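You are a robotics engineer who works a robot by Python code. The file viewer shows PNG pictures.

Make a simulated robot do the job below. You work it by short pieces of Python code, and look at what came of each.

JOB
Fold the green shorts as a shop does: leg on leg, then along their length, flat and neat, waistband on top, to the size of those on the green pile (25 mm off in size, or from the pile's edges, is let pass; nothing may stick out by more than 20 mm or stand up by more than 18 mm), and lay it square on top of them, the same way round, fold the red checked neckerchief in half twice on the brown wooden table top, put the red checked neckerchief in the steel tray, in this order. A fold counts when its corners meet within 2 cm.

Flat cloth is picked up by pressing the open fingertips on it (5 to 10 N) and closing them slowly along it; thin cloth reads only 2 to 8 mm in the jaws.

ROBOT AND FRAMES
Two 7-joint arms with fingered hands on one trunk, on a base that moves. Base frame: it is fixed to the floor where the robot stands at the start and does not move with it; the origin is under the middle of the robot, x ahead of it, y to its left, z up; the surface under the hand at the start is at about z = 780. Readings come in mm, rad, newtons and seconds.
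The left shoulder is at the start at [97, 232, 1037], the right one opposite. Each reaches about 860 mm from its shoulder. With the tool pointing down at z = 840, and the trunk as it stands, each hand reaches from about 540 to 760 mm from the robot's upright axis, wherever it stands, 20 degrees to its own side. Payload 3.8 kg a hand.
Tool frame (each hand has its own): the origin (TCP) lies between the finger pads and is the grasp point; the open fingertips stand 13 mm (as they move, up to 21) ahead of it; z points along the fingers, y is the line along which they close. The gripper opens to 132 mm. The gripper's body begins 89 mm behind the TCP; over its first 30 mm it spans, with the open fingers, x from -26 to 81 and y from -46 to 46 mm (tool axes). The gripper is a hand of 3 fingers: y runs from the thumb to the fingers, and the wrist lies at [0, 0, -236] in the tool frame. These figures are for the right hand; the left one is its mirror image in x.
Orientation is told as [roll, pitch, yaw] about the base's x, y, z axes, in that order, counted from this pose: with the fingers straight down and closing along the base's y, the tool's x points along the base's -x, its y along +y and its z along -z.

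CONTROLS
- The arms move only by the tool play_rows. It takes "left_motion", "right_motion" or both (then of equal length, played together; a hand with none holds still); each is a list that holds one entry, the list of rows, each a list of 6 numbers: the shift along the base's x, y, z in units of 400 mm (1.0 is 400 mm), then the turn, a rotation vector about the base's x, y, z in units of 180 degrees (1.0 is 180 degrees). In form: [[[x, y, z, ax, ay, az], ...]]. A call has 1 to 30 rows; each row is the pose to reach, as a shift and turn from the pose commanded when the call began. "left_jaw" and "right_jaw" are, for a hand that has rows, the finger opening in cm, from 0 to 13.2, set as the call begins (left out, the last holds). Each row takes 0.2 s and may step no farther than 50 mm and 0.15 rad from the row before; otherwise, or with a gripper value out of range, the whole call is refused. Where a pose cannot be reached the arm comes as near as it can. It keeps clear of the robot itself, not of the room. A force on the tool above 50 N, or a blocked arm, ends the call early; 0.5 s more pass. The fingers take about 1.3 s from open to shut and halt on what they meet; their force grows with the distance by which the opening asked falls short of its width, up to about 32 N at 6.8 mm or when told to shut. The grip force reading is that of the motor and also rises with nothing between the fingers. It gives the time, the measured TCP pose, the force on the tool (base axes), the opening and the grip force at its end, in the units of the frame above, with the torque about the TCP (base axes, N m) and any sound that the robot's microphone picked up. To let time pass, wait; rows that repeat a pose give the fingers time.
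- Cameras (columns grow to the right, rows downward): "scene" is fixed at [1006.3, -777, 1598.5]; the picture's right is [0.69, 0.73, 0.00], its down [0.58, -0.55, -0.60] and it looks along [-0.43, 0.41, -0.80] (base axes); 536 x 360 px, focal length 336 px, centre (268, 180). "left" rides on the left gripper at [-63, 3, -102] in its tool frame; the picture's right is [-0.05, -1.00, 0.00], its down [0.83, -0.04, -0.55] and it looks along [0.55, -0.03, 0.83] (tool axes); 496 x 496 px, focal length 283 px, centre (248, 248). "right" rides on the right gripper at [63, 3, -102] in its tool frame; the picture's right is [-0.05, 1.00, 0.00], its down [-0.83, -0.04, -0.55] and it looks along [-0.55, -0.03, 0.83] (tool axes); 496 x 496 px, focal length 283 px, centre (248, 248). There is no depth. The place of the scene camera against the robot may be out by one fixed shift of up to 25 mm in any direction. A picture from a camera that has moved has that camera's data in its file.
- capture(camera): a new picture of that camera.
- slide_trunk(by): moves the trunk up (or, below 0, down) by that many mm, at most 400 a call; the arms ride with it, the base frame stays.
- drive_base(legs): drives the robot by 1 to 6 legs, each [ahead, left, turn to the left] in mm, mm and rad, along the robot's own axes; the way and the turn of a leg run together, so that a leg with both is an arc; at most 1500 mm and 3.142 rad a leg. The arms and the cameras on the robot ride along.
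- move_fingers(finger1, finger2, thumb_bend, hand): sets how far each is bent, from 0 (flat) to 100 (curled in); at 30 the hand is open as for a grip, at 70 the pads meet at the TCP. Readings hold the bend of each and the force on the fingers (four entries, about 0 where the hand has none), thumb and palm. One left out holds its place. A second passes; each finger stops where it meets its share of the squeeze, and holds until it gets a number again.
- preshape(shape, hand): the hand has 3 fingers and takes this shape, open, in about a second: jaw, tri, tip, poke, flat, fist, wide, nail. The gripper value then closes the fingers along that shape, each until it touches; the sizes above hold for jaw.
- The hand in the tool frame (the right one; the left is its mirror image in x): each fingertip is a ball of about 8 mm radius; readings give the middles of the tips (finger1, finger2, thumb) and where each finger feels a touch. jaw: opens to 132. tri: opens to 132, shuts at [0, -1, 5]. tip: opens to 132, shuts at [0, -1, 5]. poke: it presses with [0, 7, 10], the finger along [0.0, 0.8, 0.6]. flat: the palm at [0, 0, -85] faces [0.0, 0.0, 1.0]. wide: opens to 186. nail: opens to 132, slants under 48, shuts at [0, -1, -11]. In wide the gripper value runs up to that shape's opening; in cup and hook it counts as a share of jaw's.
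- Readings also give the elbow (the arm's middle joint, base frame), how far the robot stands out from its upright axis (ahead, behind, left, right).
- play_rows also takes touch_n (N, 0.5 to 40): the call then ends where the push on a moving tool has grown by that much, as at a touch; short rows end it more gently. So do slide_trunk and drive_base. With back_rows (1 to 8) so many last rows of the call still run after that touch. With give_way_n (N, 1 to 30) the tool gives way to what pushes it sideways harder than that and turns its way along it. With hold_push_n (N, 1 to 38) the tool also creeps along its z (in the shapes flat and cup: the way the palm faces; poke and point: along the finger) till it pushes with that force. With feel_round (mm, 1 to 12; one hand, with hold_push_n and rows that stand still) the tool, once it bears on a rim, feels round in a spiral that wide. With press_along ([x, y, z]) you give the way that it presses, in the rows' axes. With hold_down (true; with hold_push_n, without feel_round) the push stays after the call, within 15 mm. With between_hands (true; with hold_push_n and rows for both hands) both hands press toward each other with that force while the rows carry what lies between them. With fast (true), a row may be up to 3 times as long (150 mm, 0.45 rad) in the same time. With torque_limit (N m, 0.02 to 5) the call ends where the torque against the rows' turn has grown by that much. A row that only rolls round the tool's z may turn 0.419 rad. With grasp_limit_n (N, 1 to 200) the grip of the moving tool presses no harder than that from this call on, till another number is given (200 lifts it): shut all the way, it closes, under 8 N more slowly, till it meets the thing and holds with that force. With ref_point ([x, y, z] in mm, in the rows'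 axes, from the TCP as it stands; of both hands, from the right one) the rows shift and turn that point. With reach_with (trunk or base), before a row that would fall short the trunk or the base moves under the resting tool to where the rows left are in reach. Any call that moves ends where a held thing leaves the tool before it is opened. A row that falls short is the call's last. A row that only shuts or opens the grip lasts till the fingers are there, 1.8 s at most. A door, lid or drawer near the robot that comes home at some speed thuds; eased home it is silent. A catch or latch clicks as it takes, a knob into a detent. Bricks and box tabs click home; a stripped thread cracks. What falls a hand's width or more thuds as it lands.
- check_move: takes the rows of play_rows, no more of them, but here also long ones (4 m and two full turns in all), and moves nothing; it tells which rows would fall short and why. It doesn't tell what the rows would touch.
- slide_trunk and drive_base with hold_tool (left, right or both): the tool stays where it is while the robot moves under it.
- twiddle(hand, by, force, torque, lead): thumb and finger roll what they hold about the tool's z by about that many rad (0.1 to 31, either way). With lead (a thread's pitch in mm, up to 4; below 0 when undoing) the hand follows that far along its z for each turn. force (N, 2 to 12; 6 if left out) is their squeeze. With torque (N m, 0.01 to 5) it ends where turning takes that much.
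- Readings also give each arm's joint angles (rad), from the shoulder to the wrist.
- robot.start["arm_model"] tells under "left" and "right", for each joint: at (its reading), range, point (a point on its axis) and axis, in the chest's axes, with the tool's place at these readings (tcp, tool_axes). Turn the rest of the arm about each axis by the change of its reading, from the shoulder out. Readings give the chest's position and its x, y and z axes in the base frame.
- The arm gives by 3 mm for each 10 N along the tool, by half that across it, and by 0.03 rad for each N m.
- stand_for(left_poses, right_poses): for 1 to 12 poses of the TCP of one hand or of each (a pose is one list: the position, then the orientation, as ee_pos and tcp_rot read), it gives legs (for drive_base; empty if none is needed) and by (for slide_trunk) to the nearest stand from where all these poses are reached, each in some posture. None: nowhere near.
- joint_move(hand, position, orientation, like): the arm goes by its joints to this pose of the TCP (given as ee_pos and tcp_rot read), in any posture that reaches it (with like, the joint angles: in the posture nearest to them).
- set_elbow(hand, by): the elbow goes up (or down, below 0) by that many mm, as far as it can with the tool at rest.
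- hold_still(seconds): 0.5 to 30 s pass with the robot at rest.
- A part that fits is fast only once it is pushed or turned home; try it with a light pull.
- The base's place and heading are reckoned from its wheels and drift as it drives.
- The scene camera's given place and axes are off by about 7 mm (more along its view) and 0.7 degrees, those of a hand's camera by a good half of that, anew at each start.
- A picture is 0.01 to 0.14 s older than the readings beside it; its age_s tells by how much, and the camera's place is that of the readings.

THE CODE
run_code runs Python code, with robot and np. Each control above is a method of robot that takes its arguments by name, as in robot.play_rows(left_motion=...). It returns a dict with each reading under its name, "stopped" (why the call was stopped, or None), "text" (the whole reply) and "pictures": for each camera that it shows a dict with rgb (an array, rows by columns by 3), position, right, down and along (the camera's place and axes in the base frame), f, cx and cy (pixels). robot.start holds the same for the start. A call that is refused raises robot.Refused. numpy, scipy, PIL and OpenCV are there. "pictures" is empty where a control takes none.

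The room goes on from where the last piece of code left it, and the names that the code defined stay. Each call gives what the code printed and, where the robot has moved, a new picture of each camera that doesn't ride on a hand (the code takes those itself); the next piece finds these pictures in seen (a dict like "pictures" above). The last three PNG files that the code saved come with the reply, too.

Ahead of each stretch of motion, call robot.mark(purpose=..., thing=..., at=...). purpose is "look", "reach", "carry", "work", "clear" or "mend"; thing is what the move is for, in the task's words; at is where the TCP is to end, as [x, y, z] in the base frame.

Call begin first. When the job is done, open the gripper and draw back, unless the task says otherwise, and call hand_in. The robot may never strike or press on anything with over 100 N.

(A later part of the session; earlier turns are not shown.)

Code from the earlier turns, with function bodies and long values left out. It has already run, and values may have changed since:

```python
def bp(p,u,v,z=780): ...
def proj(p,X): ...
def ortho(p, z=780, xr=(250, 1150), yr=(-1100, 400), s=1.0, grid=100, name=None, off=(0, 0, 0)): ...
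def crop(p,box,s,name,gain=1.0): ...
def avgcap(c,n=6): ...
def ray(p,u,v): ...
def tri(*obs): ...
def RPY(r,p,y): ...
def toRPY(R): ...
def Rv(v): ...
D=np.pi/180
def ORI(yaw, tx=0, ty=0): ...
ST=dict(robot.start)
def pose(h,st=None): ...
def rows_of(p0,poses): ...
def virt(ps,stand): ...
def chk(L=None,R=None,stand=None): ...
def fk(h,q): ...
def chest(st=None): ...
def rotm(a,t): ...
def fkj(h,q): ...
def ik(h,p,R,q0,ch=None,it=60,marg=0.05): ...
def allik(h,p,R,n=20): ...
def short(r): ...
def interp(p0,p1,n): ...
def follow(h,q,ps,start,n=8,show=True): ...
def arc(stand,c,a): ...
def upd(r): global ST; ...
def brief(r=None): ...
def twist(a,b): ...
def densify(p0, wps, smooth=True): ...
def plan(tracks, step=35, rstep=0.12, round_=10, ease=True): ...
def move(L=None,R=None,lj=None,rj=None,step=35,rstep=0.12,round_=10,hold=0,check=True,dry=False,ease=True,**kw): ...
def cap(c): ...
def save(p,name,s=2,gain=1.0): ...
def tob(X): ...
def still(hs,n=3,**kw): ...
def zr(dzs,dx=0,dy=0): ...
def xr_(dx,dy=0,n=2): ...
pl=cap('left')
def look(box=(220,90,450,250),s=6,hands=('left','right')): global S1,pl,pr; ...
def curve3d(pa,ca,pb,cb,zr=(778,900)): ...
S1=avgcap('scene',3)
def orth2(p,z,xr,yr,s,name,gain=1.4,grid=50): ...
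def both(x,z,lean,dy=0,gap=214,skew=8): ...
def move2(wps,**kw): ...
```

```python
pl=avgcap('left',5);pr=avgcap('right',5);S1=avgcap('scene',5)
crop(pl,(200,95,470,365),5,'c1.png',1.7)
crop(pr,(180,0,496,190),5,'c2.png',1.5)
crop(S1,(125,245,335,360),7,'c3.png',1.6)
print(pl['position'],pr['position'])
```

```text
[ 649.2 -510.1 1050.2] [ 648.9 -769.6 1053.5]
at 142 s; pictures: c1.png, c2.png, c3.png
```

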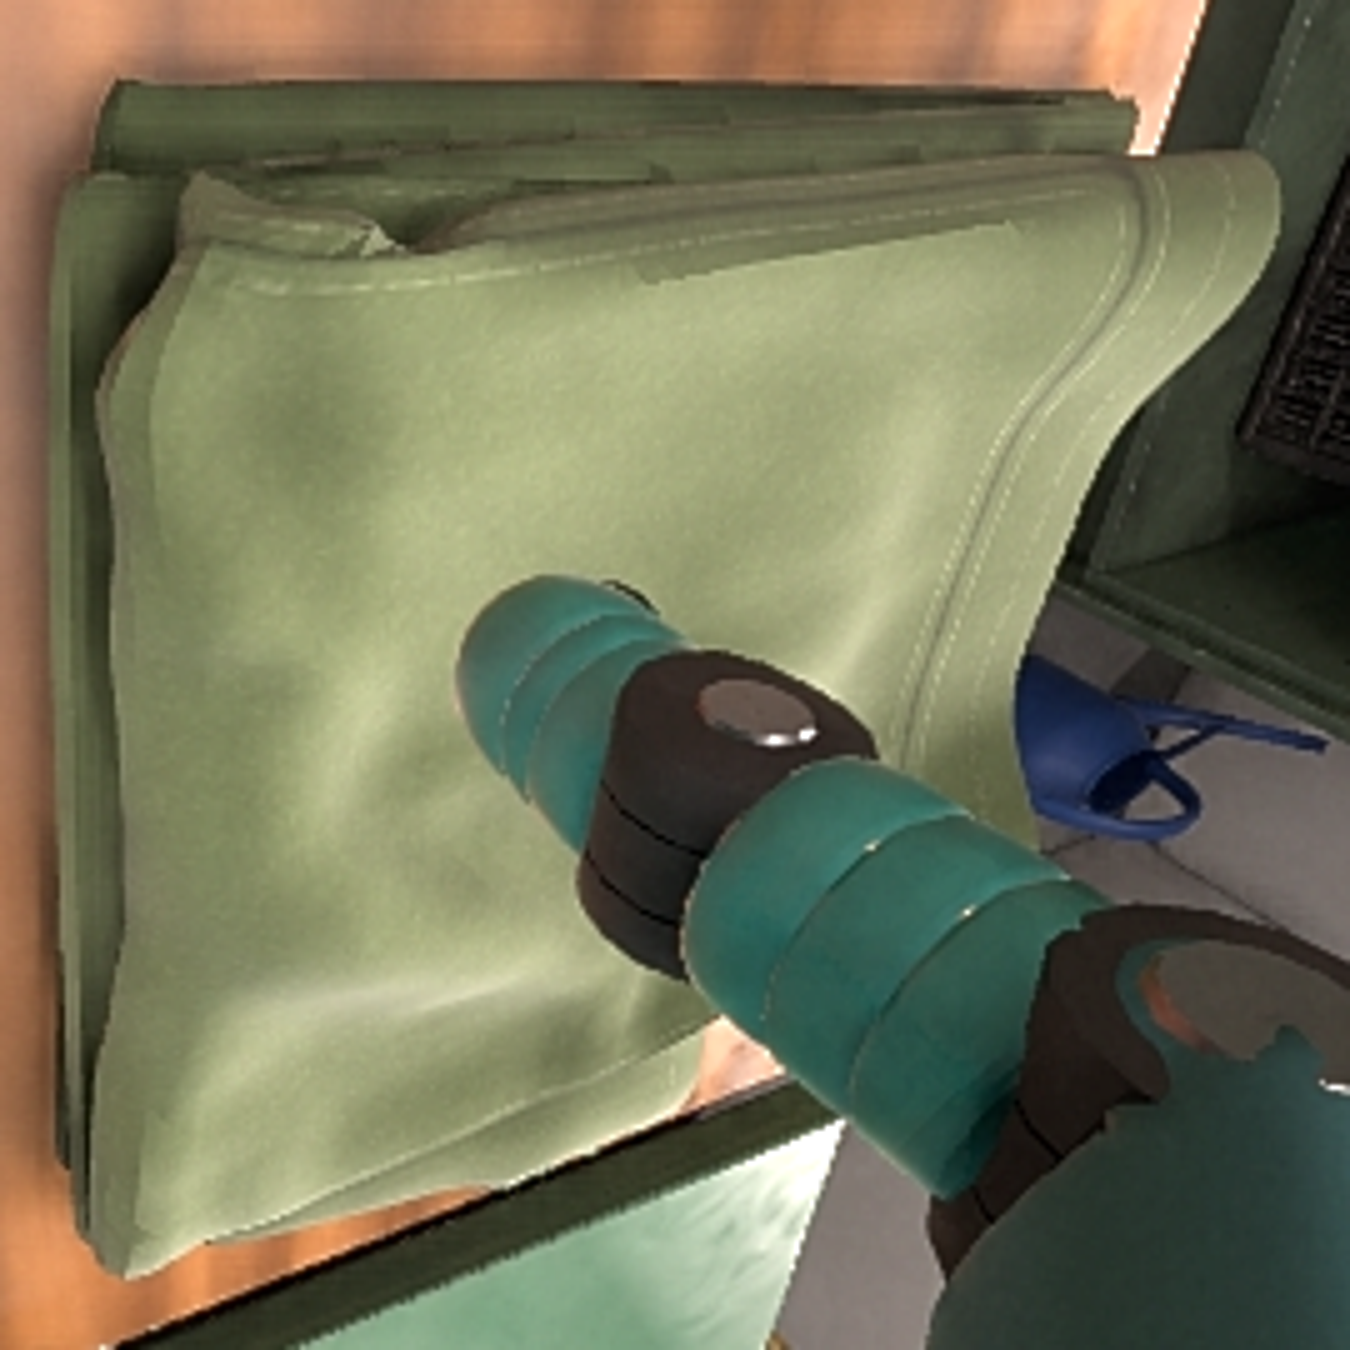

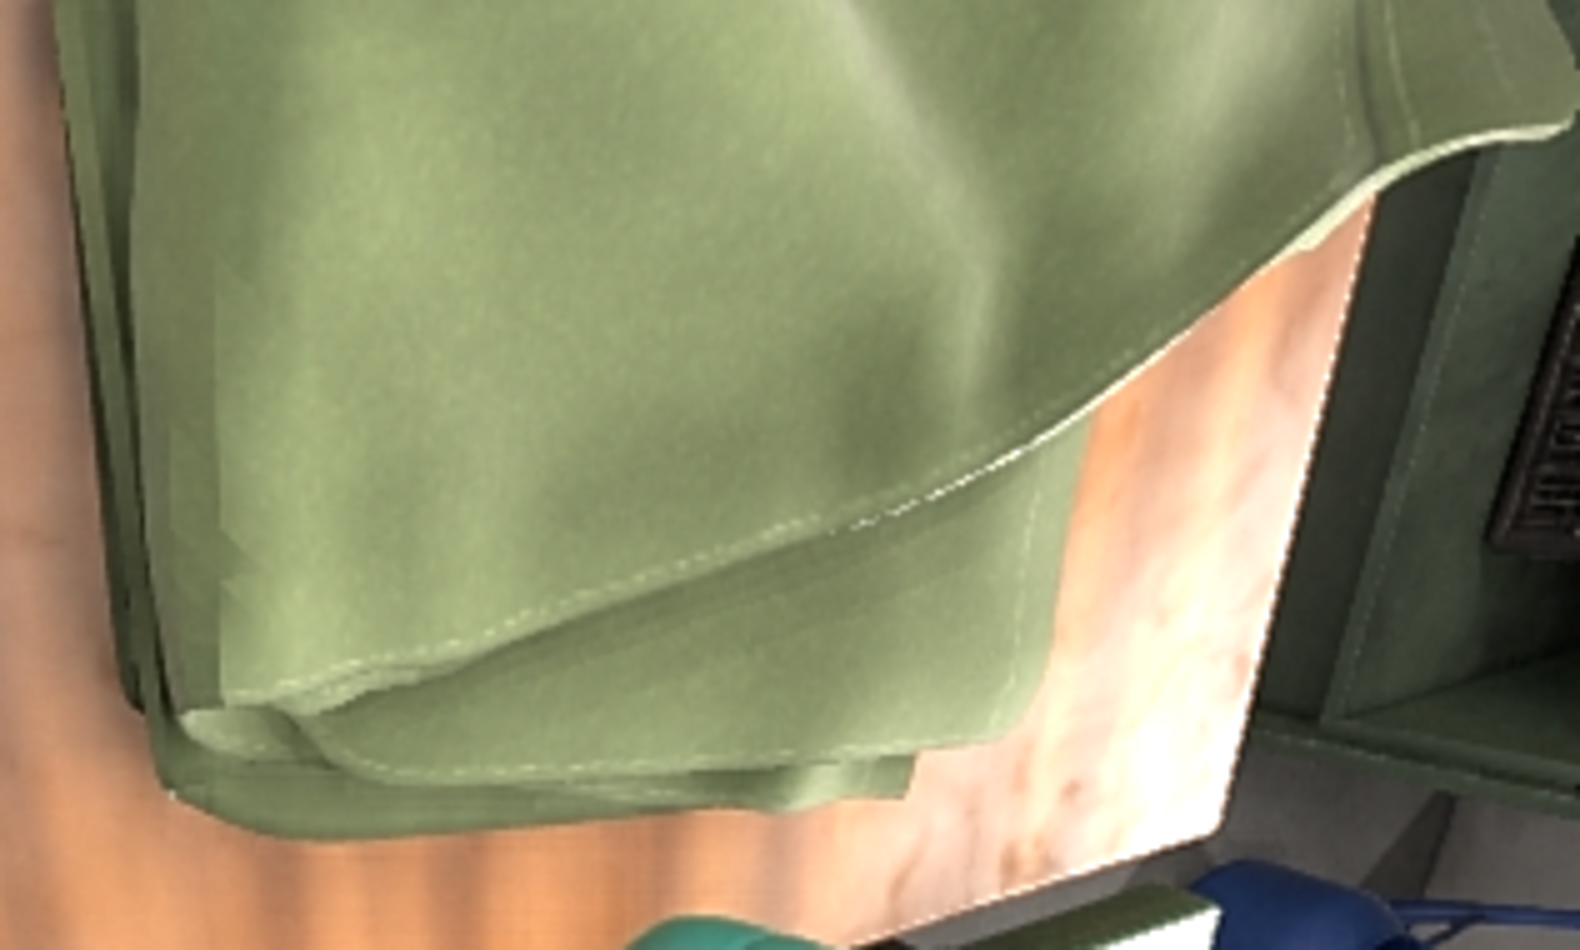

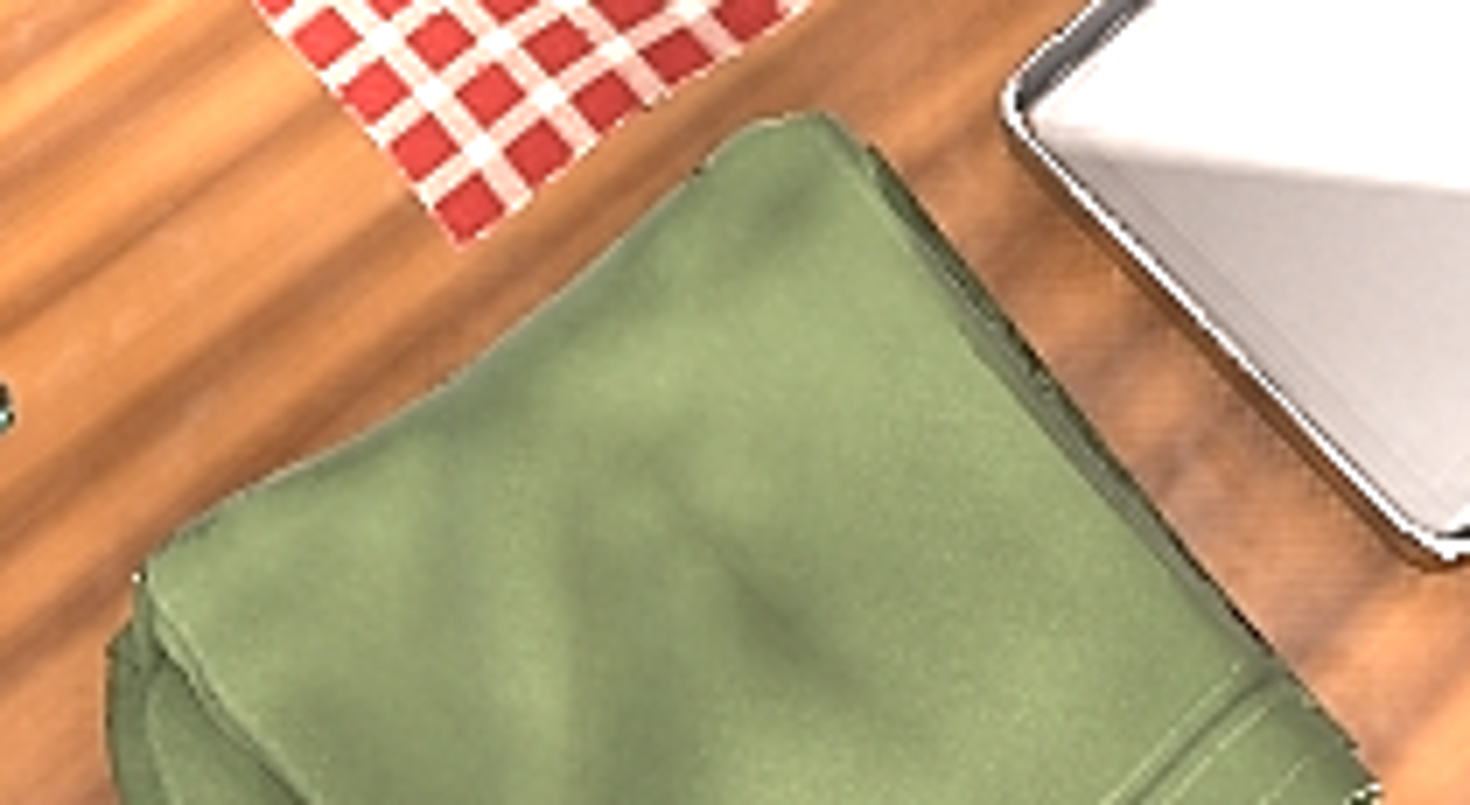

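```python
S1=avgcap('scene',4); pl=avgcap('left',4); pr=avgcap('right',4)
save(pl,'l.png',2); save(pr,'r.png',2); save(S1,'s.png',2)
```

```text
at 142 s; pictures: l.png, r.png, s.png
```

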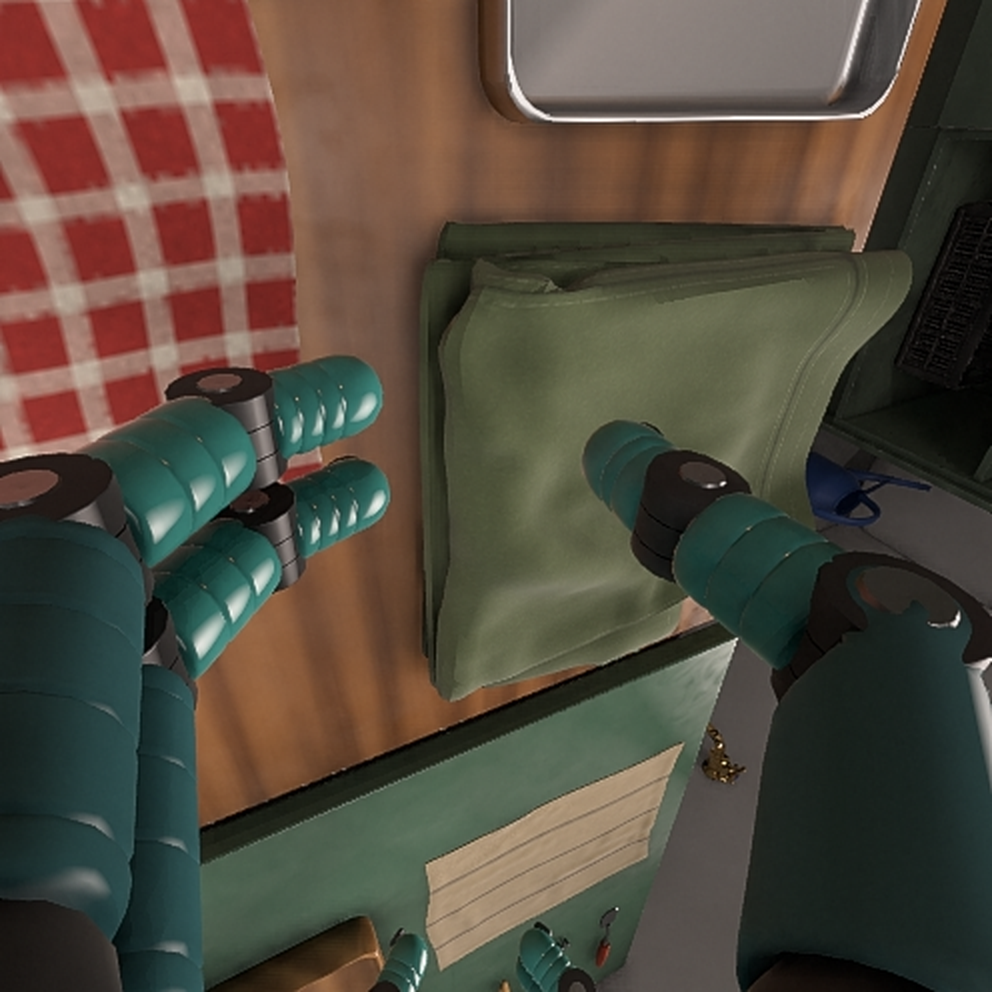

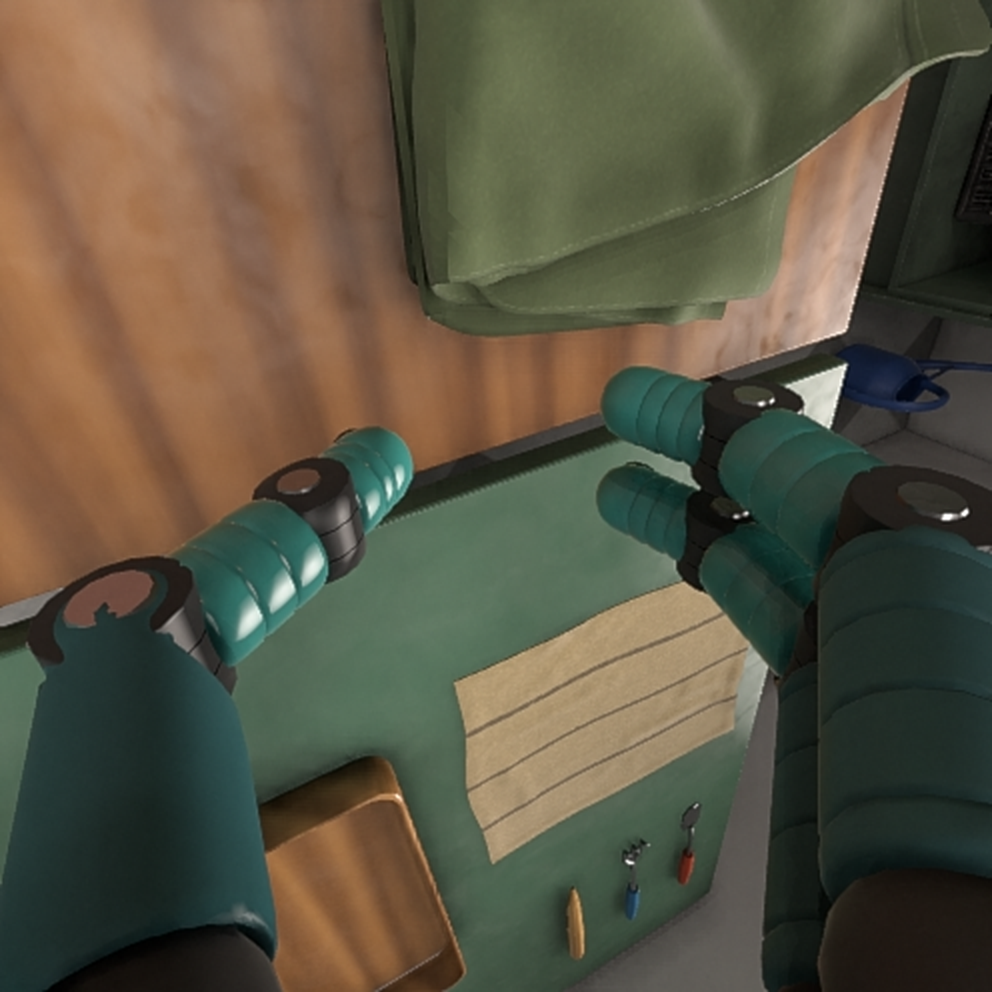

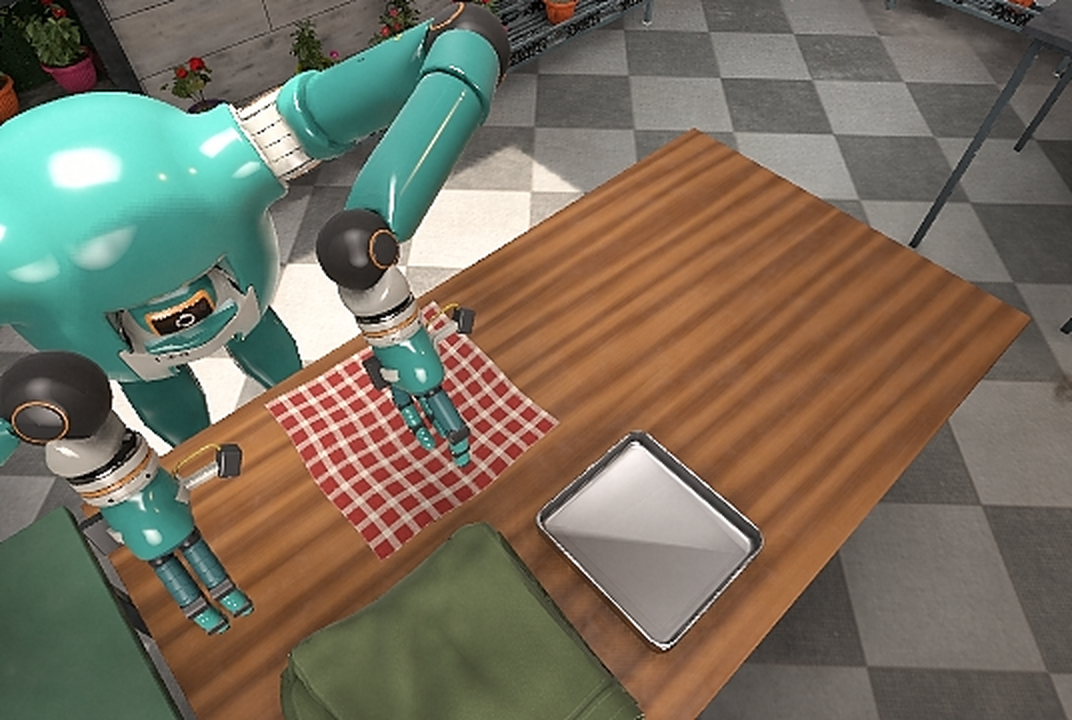

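```python
crop(pl,(200,95,480,360),4,'l.png',1.6); crop(pr,(180,0,496,190),4,'r.png',1.4); crop(S1,(130,245,340,360),6,'s.png',1.6)
for p in (pl,pr,S1): print(p['position'],p['along'])
```

```text
[ 649.2 -510.1 1050.2] [ 0.3583 -0.555  -0.7507]
[ 648.9 -769.6 1053.5] [ 0.3071 -0.5526 -0.7748]
[1005.8 -777.2 1598.5] [-0.4349  0.4103 -0.8016]
at 142 s; pictures: l.png, r.png, s.png
```

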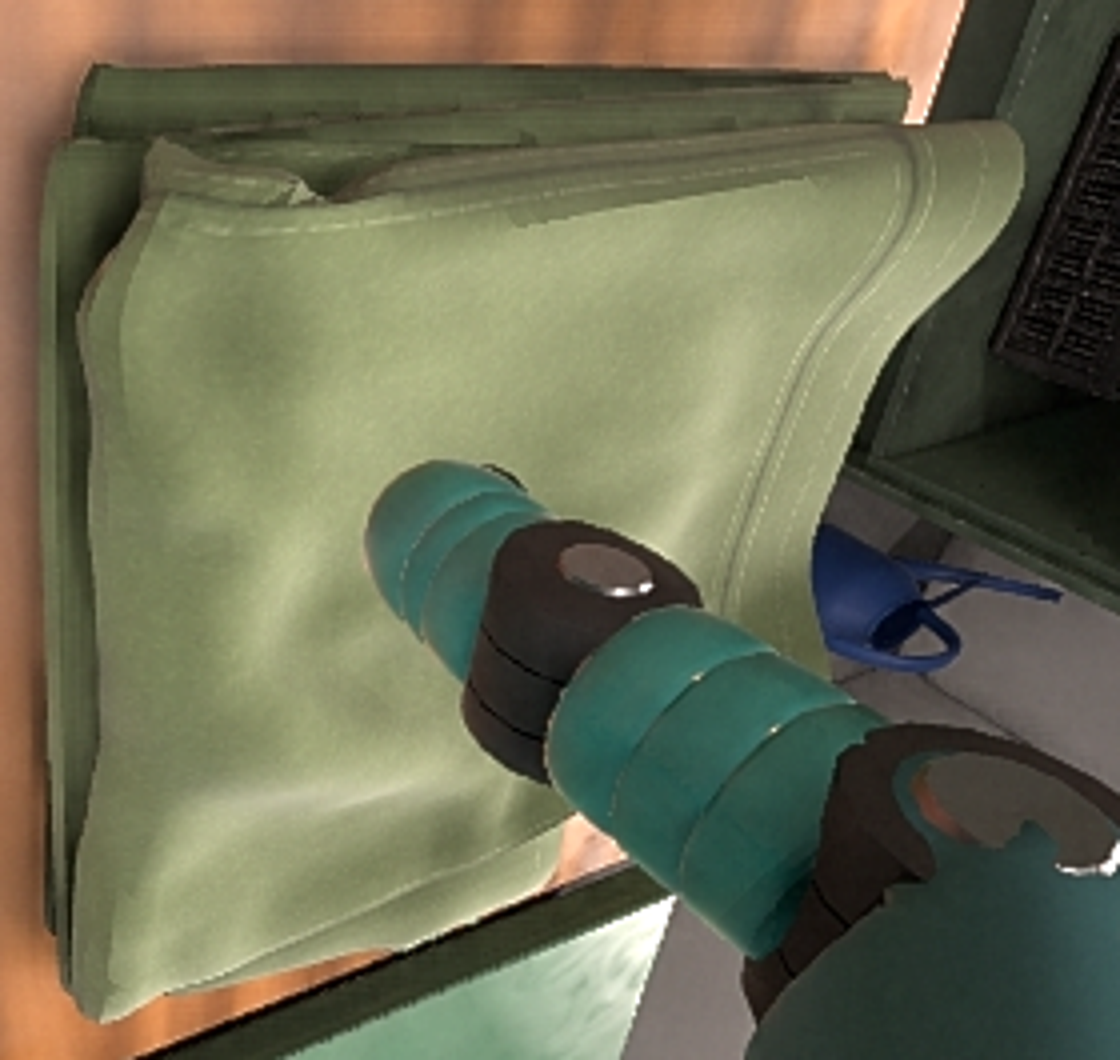

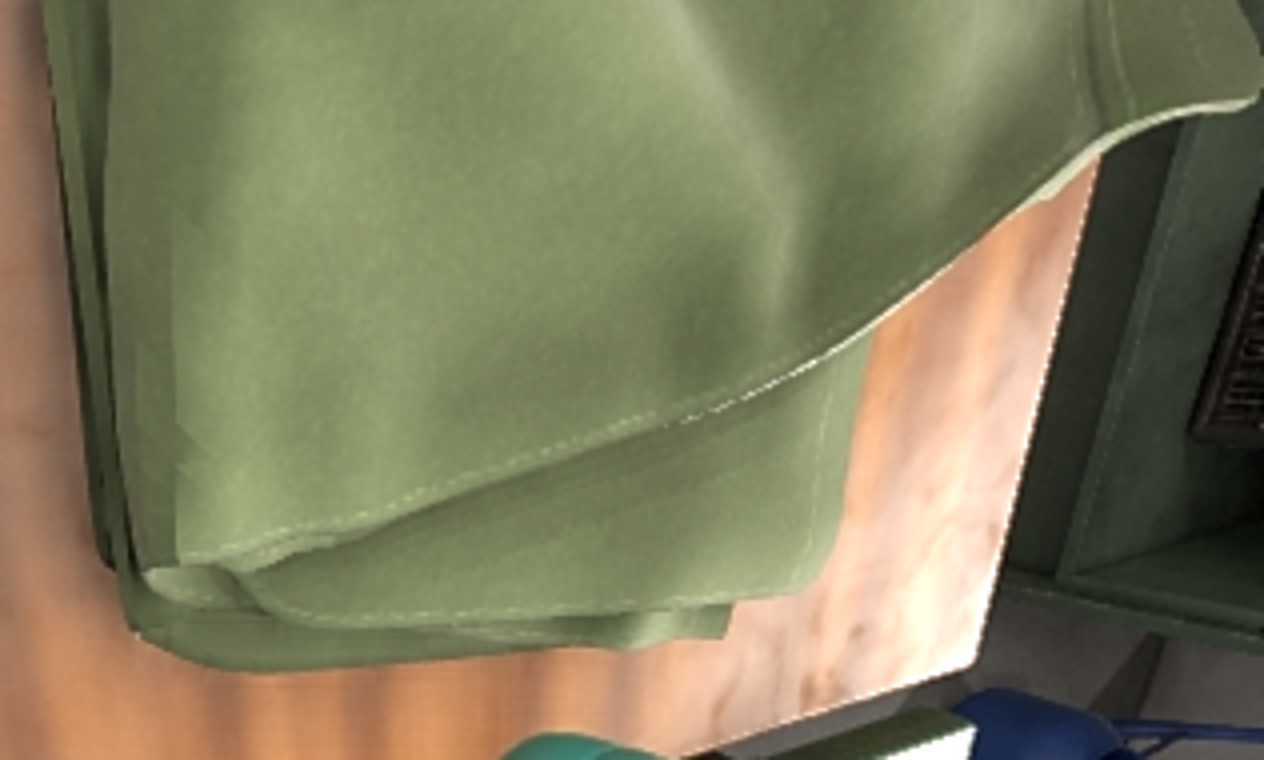

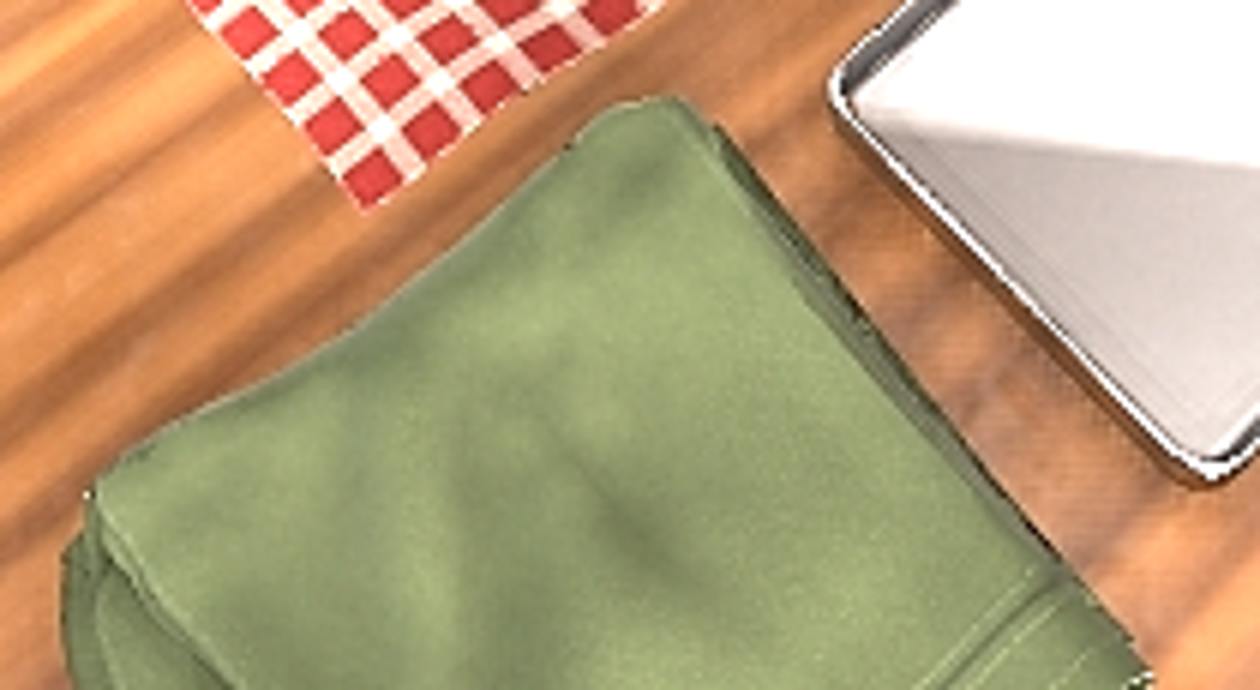

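```python
a=bp(S1,191.2,280.3,781); b=bp(pl,161,235,781); print(a,b,np.array(b)-np.array(a))
crop(pl,(0,0,200,250),5,'l.png',1.3); crop(S1,(125,195,290,290),8,'s.png',1.0)
```

```text
[ 657.49656069 -710.95904927  781.        ] [ 675.9479889  -665.78903504  781.        ] [18.45142821 45.17001424  0.        ]
at 142 s; pictures: l.png, s.png
```

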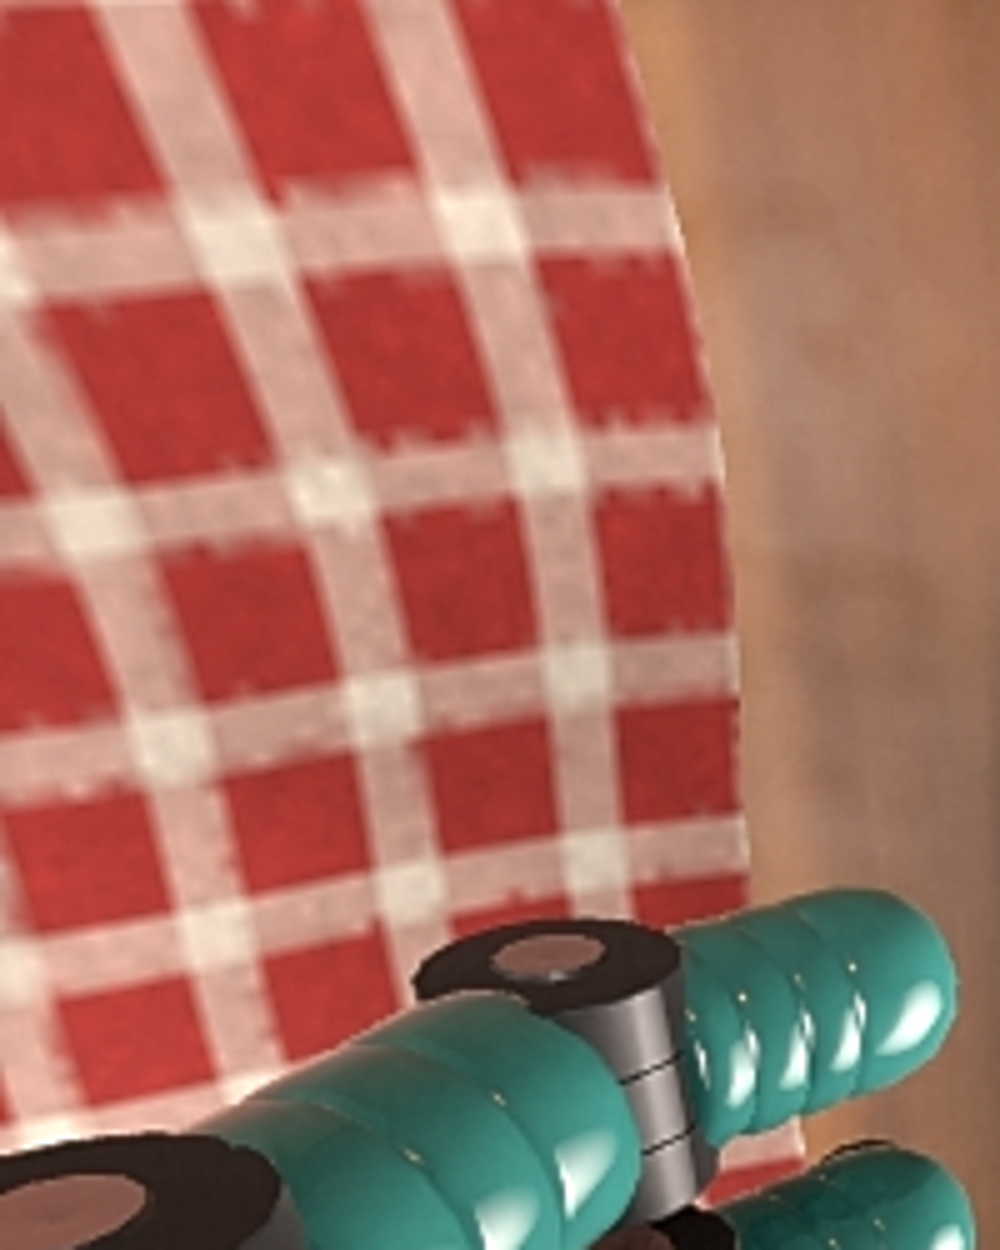

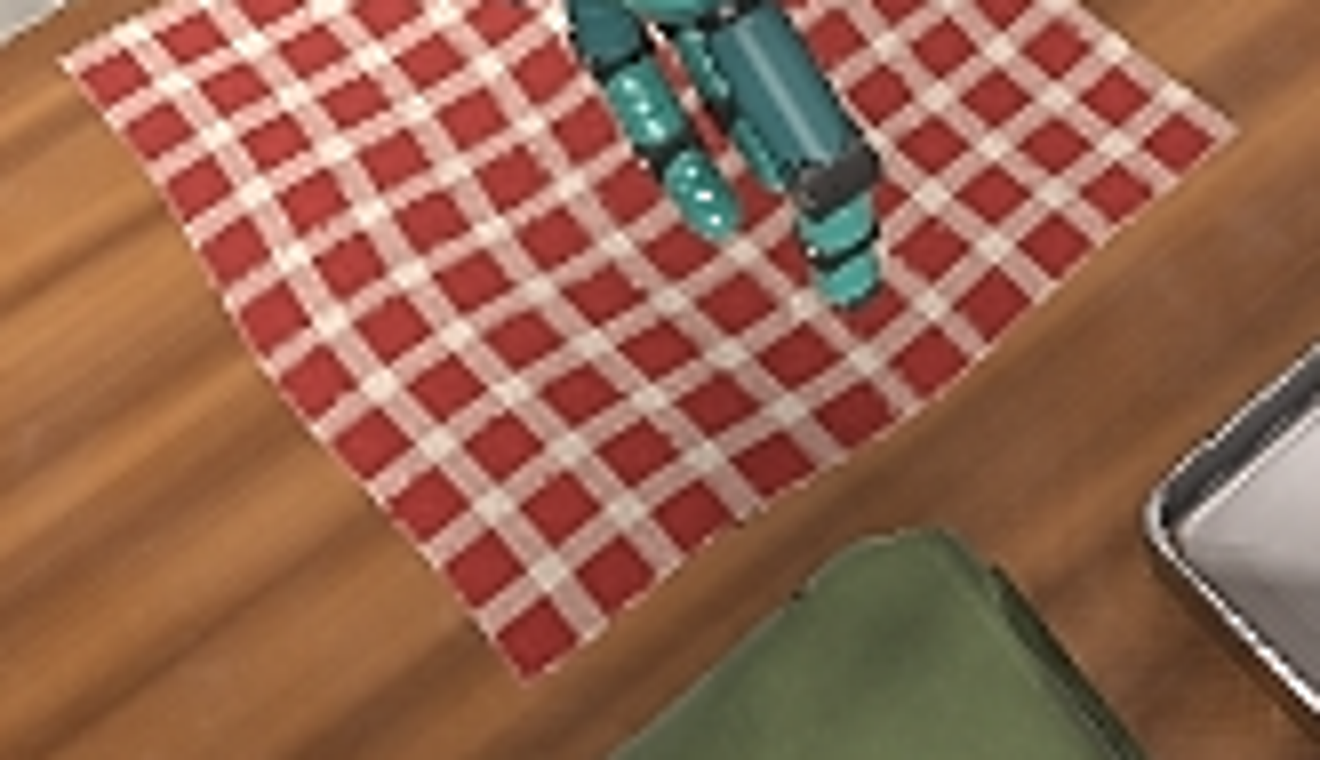

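```python
prs=[((598,860),(708,465)),((578,675),(788,412)),((548,460),(862,358)),((480,225),(932,307)),((410,890),(650,400)),((383,708),(728,355)),((330,492),(805,300)),((215,935),(592,340)),((175,745),(667,298))]
dd=[]
for (u,v),(s,t) in prs:
    A=bp(pl,u/5-.4,v/5-.4,782); B=bp(S1,125+s/8-.44,195+t/8-.44,782); dd.append(A-B); print(A.round(1),B.round(1),(A-B).round(1))
off=np.mean(dd,0); print(off)
S1o=dict(S1); S1o['position']=np.array(S1['position'])+off
def L4(u,v): return (pl,200+u/4-.38,95+v/4-.38)
def R4(u,v): return (pr,180+u/4-.38,v/4-.38)
def S6(u,v): return (S1o,130+u/6-.42,245+v/6-.42)
print('waist seam left end',tri(L4(912,140),S6(1058,568)))
print('near-left fold corner',tri(L4(155,140),S6(680,100)))
print('near-right top corner',tri(L4(100,1018),R4(150,572),S6(97,490)))
print('near-right top corner LR',tri(L4(100,1018),R4(150,572)))
print('pile lower near-left',tri(L4(92,66),S6(718,126)))
for z in (800,810,820,830,840,850):
    print(z,'wl',bp(*L4(1015,135),z).round(), 'seam', bp(*L4(912,140),z).round(),bp(*S6(1058,568),z).round(),'wr',bp(*R4(1258,98),z).round(),'hem',bp(*R4(820,590),z).round(),'hemL',bp(*L4(552,882),z).round(),'hem2',bp(*R4(728,635),z).round())
```

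```text
[ 650.5 -594.3  782. ] [ 636.7 -626.3  782. ] [13.8 32.   0. ]
[ 654.1 -563.8  782. ] [ 639.9 -595.5  782. ] [14.2 31.7  0. ]
[ 656.8 -532.7  782. ] [ 641.5 -565.1  782. ] [15.3 32.3  0. ]
[ 654.8 -503.6  782. ] [ 643.1 -535.6  782. ] [11.7 32.   0. ]
[ 620.6 -595.7  782. ] [ 605.1 -626.1  782. ] [15.5 30.4  0. ]
[ 624.8 -566.6  782. ] [ 609.8 -597.   782. ] [15.  30.5  0. ]
[ 626.4 -536.3  782. ] [ 611.4 -565.2  782. ] [15. 29.  0.]
[ 591.2 -599.3  782. ] [ 573.9 -626.9  782. ] [17.3 27.6  0. ]
[ 595.8 -569.6  782. ] [ 578.6 -598.9  782. ] [17.2 29.3  0. ]
[15.00600052 30.52549131  0.        ]
waist seam left end (array([ 965.7, -577.1,  832.5]), [6.4, 6.4])
near-left fold corner (array([ 742.1, -561.3,  828.1]), [4.6, 4.6])
near-right top corner (array([ 717.4, -815.6,  838.7]), [5.8, 4.5, 4.7])
near-right top corner LR (array([ 722.6, -822.7,  828.6]), [1.8, 1.8])
pile lower near-left (array([ 745.7, -550.5,  787.8]), [1.4, 1.4])
800 wl [1069. -582.  800.] seam [1017. -580.  800.] [ 961. -576.  800.] wr [1076. -760.  800.] hem [ 939. -871.  800.] hemL [ 948. -886.  800.] hem2 [ 904. -878.  800.]
810 wl [1052. -579.  810.] seam [1002. -578.  810.] [ 962. -579.  810.] wr [1059. -760.  810.] hem [ 927. -867.  810.] hemL [ 936. -871.  810.] hem2 [ 894. -874.  810.]
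820 wl [1035. -577.  820.] seam [ 988. -575.  820.] [ 963. -581.  820.] wr [1042. -760.  820.] hem [ 916. -863.  820.] hemL [ 924. -856.  820.] hem2 [ 884. -869.  820.]
830 wl [1018. -574.  830.] seam [ 973. -572.  830.] [ 964. -583.  830.] wr [1025. -761.  830.] hem [ 904. -859.  830.] hemL [ 912. -841.  830.] hem2 [ 874. -865.  830.]
840 wl [1001. -571.  840.] seam [ 958. -569.  840.] [ 964. -585.  840.] wr [1009. -761.  840.] hem [ 893. -855.  840.] hemL [ 900. -826.  840.] hem2 [ 864. -861.  840.]
850 wl [ 985. -568.  850.] seam [ 943. -566.  850.] [ 965. -587.  850.] wr [ 992. -762.  850.] hem [ 881. -851.  850.] hemL [ 888. -811.  850.] hem2 [ 854. -856.  850.]
at 142 s; pictures: none, as the robot has not moved
```

```python
RL=ORI(90,0,-84); RR=Rv(np.array([0,0,8])*D)@ORI(-90,0,-84)
Lw=[((850,-573,950),ORI(89,0,-55)),((985,-573,915),RL)]
Rw=[((845,-800,950),ORI(-90,0,-55)),((985,-750,915),RR)]
move(L=Lw+[((985,-573,860),RL)],R=Rw+[((985,-750,860),RR)],dry=True)
```

```text
CHECK 12 rows: left hand would fall short: row 10, 11, 12 (row 10: joint 3, 5 at its end (1 is at the shoulder); short by 19.0 mm and 0.052 rad; another posture of the arm reaches the last pose; with reach_with the robot looks for a place from which the rows are in reach)
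at 142 s; pictures: scene
```

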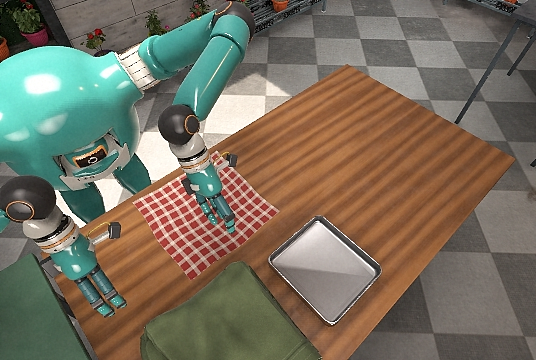

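```python
print(ST.keys() if hasattr(ST,'keys') else ST)
print({k:ST[k] for k in ST if 'joint' in k or 'elbow' in k})
print([j['range'] for j in robot.start['arm_model']['left']['joints']] if 'joints' in robot.start['arm_model']['left'] else robot.start['arm_model']['left'])
for hd in (0,-8,-15,8):
  for ln in (84,78):
    RL=Rv(np.array([0,0,hd])*D)@ORI(90,0,-ln)
    Lw=[((850,-573,950),Rv(np.array([0,0,hd/2])*D)@ORI(89,0,-55)),((985,-573,915),RL)]
    print(hd,ln,end=' ')
    move(L=Lw+[((985,-573,860),RL)],dry=True)
```

```text
dict_keys(['stopped', 'text', 't', 'left_ee_pos', 'left_tcp_rot', 'left_wrist_force', 'left_moment', 'left_opening', 'left_finger_force', 'left_shape', 'left_bend', 'left_finger forces', 'left_fingertips', 'left_joint angles', 'left_elbow', 'right_ee_pos', 'right_tcp_rot', 'right_wrist_force', 'right_moment', 'right_opening', 'right_finger_force', 'right_shape', 'right_bend', 'right_finger forces', 'right_fingertips', 'right_joint angles', 'right_elbow', 'trunk travel left (down, up)', 'robot x, y, heading', 'stands out', 'chest position', 'chest axes', 'pictures', 'arm_model', 'cut short', "left joints allow a turn about the tool's z of", "right joints allow a turn about the tool's z of", 'left_mean force', 'right_mean force', 'stops so far', 'stopped in leg 1', 'left_touch', 'right_touch'])
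{'left_joint angles': [2.646, 1.154, -1.836, 1.81, -1.464, 1.23, 1.147], 'left_elbow': [432.1, -323.2, 1203.0], 'right_joint angles': [2.203, 1.091, -1.201, 1.801, 1.449, -1.588, 1.225], 'right_elbow': [463.9, -1098.1, 1114.1], "left joints allow a turn about the tool's z of": [4.014, -1.92], "right joints allow a turn about the tool's z of": [1.745, -4.189]}
{'at': [2.39354, 0.51993, -1.17286, 1.4029, -1.29172, 1.8045, -0.10175], 'range': [[-1.15192, 2.96706], [-0.40143, 2.56563], [-2.56563, 2.56563], [0.03491, 2.51327], [-2.86234, 2.86234], [-2.00713, 2.00713], [-3.00197, 3.00197]], 'point': [[20.0, 173.9, 0.0], [33.9, 232.5, 33.8], [98.1, 232.2, 106.1], [243.5, 202.5, 278.7], [260.3, 115.1, 323.6], [253.4, -80.7, 374.2], [281.6, -80.8, 327.0]], 'axis': [[0.0, -0.9553, -0.2955], [-0.733, -0.201, 0.6498], [-0.6638, 0.003, -0.7479], [0.7333, -0.1943, -0.6516], [0.0343, 0.9676, -0.25], [0.8548, 0.1012, 0.509], [-0.5117, 0.0008, 0.8592]], 'slides': [False, False, False, False, False, False, False], 'tcp': [374.3, -80.9, 171.2], 'tool_axes': [[-0.8592, 0.0003, -0.5117], [0.0007, 1.0, -0.0005], [0.5117, -0.0008, -0.8592]]}
0 84 CHECK 12 rows: left hand would fall short: row 10, 11, 12 (row 10: joint 3, 5 at its end (1 is at the shoulder); short by 23.0 mm and 0.052 rad; another posture of the arm reaches the last pose; with reach_with the robot looks for a place from which the rows are in reach)
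0 78 CHECK 12 rows: every row is in reach
-8 84 CHECK 12 rows: left hand would fall short: row 9, 10, 11, 12 (row 9: joint 5 at its end (1 is at the shoulder); short by 26.0 mm and 0.105 rad; another posture of the arm reaches the last pose; with reach_with the robot looks for a place from which the rows are in reach)
-8 78 CHECK 12 rows: left hand would fall short: row 10, 11, 12 (row 10: joint 5 at its end (1 is at the shoulder); short by 25.0 mm and 0.052 rad; another posture of the arm reaches the last pose; with reach_with the robot looks for a place from which the rows are in reach)
-15 84 CHECK 12 rows: every row is in reach
-15 78 CHECK 12 rows: every row is in reach
8 84 CHECK 12 rows: every row is in reach
8 78 CHECK 12 rows: every row is in reach
at 142 s; pictures: scene
```

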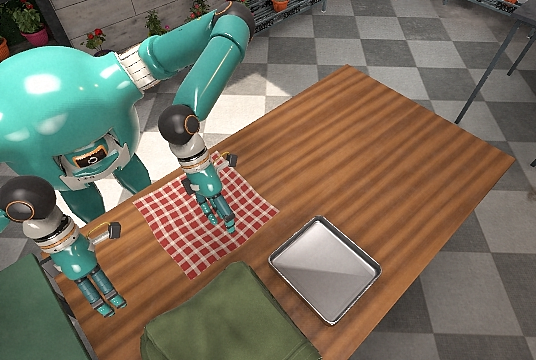

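```python
def HD(hd,yaw,ln): return Rv(np.array([0,0,hd])*D)@ORI(yaw,0,-ln)
RL=HD(8,90,81); RR=HD(8,-90,81)
Lw=[((850,-573,955),HD(4,89,55)),((985,-571,925),RL)]
Rw=[((845,-800,955),HD(4,-90,55)),((985,-748,925),RR)]
move(L=Lw+[((985,-571,858),RL)],R=Rw+[((985,-748,858),RR)],dry=True)
robot.mark(purpose='reach',thing='green shorts',at=[985,-571,925])
r=upd(robot.preshape(shape='flat',hand='left')); r=upd(robot.preshape(shape='flat',hand='right'))
r=move(L=Lw,R=Rw)
for h in('left','right'): print(ST[h+'_shape'],ST[h+'_fingertips'],ST[h+'_elbow'],ST[h+'_joint angles'],ST[h+'_bend'])
look((130,230,340,360),5)
```

```text
CHECK 13 rows: every row is in reach
stopped: None | t 146.8 []
left [985.3, -571.5, 925.4] [-80.7   0.1  97.9] F [1.7, 1.7, 3.3] open 0.0 gf 0.2 ff [0.0, 0.0, 0.1, 0.0, 0.1, 0.1] q [ 2.18  0.66 -1.91  0.98 -2.82  0.82  1.93]
right [985.0, -748.3, 924.7] [ 80.9   0.1 -82.4] F [-3.2, 2.4, 0.1] open 0.0 gf 0.1 ff [0.0, 0.0, 0.1, 0.0, 0.0, 0.0] q [ 1.94  0.54 -1.29  0.87  0.08 -0.6   1.49]
base [99.7, -704.9, -0.015] chest [148.8, -706.3, 1025.5]
flat [[-12.4, 25.4, 17.1], [11.6, 23.9, 15.2], [-0.6, 20.9, 2.1]] [519.9, -443.9, 1060.0] [2.178, 0.66, -1.906, 0.984, -2.822, 0.824, 1.932] [55.0, 56.0, 16.0]
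flat [[12.0, 24.9, 15.6], [-11.8, 23.1, 15.6], [0.7, 22.8, 1.3]] [514.0, -956.0, 990.0] [1.941, 0.541, -1.288, 0.867, 0.075, -0.6, 1.492] [55.0, 56.0, 16.0]
at 147 s; pictures: scene, c1.png, l.png, r.png
```

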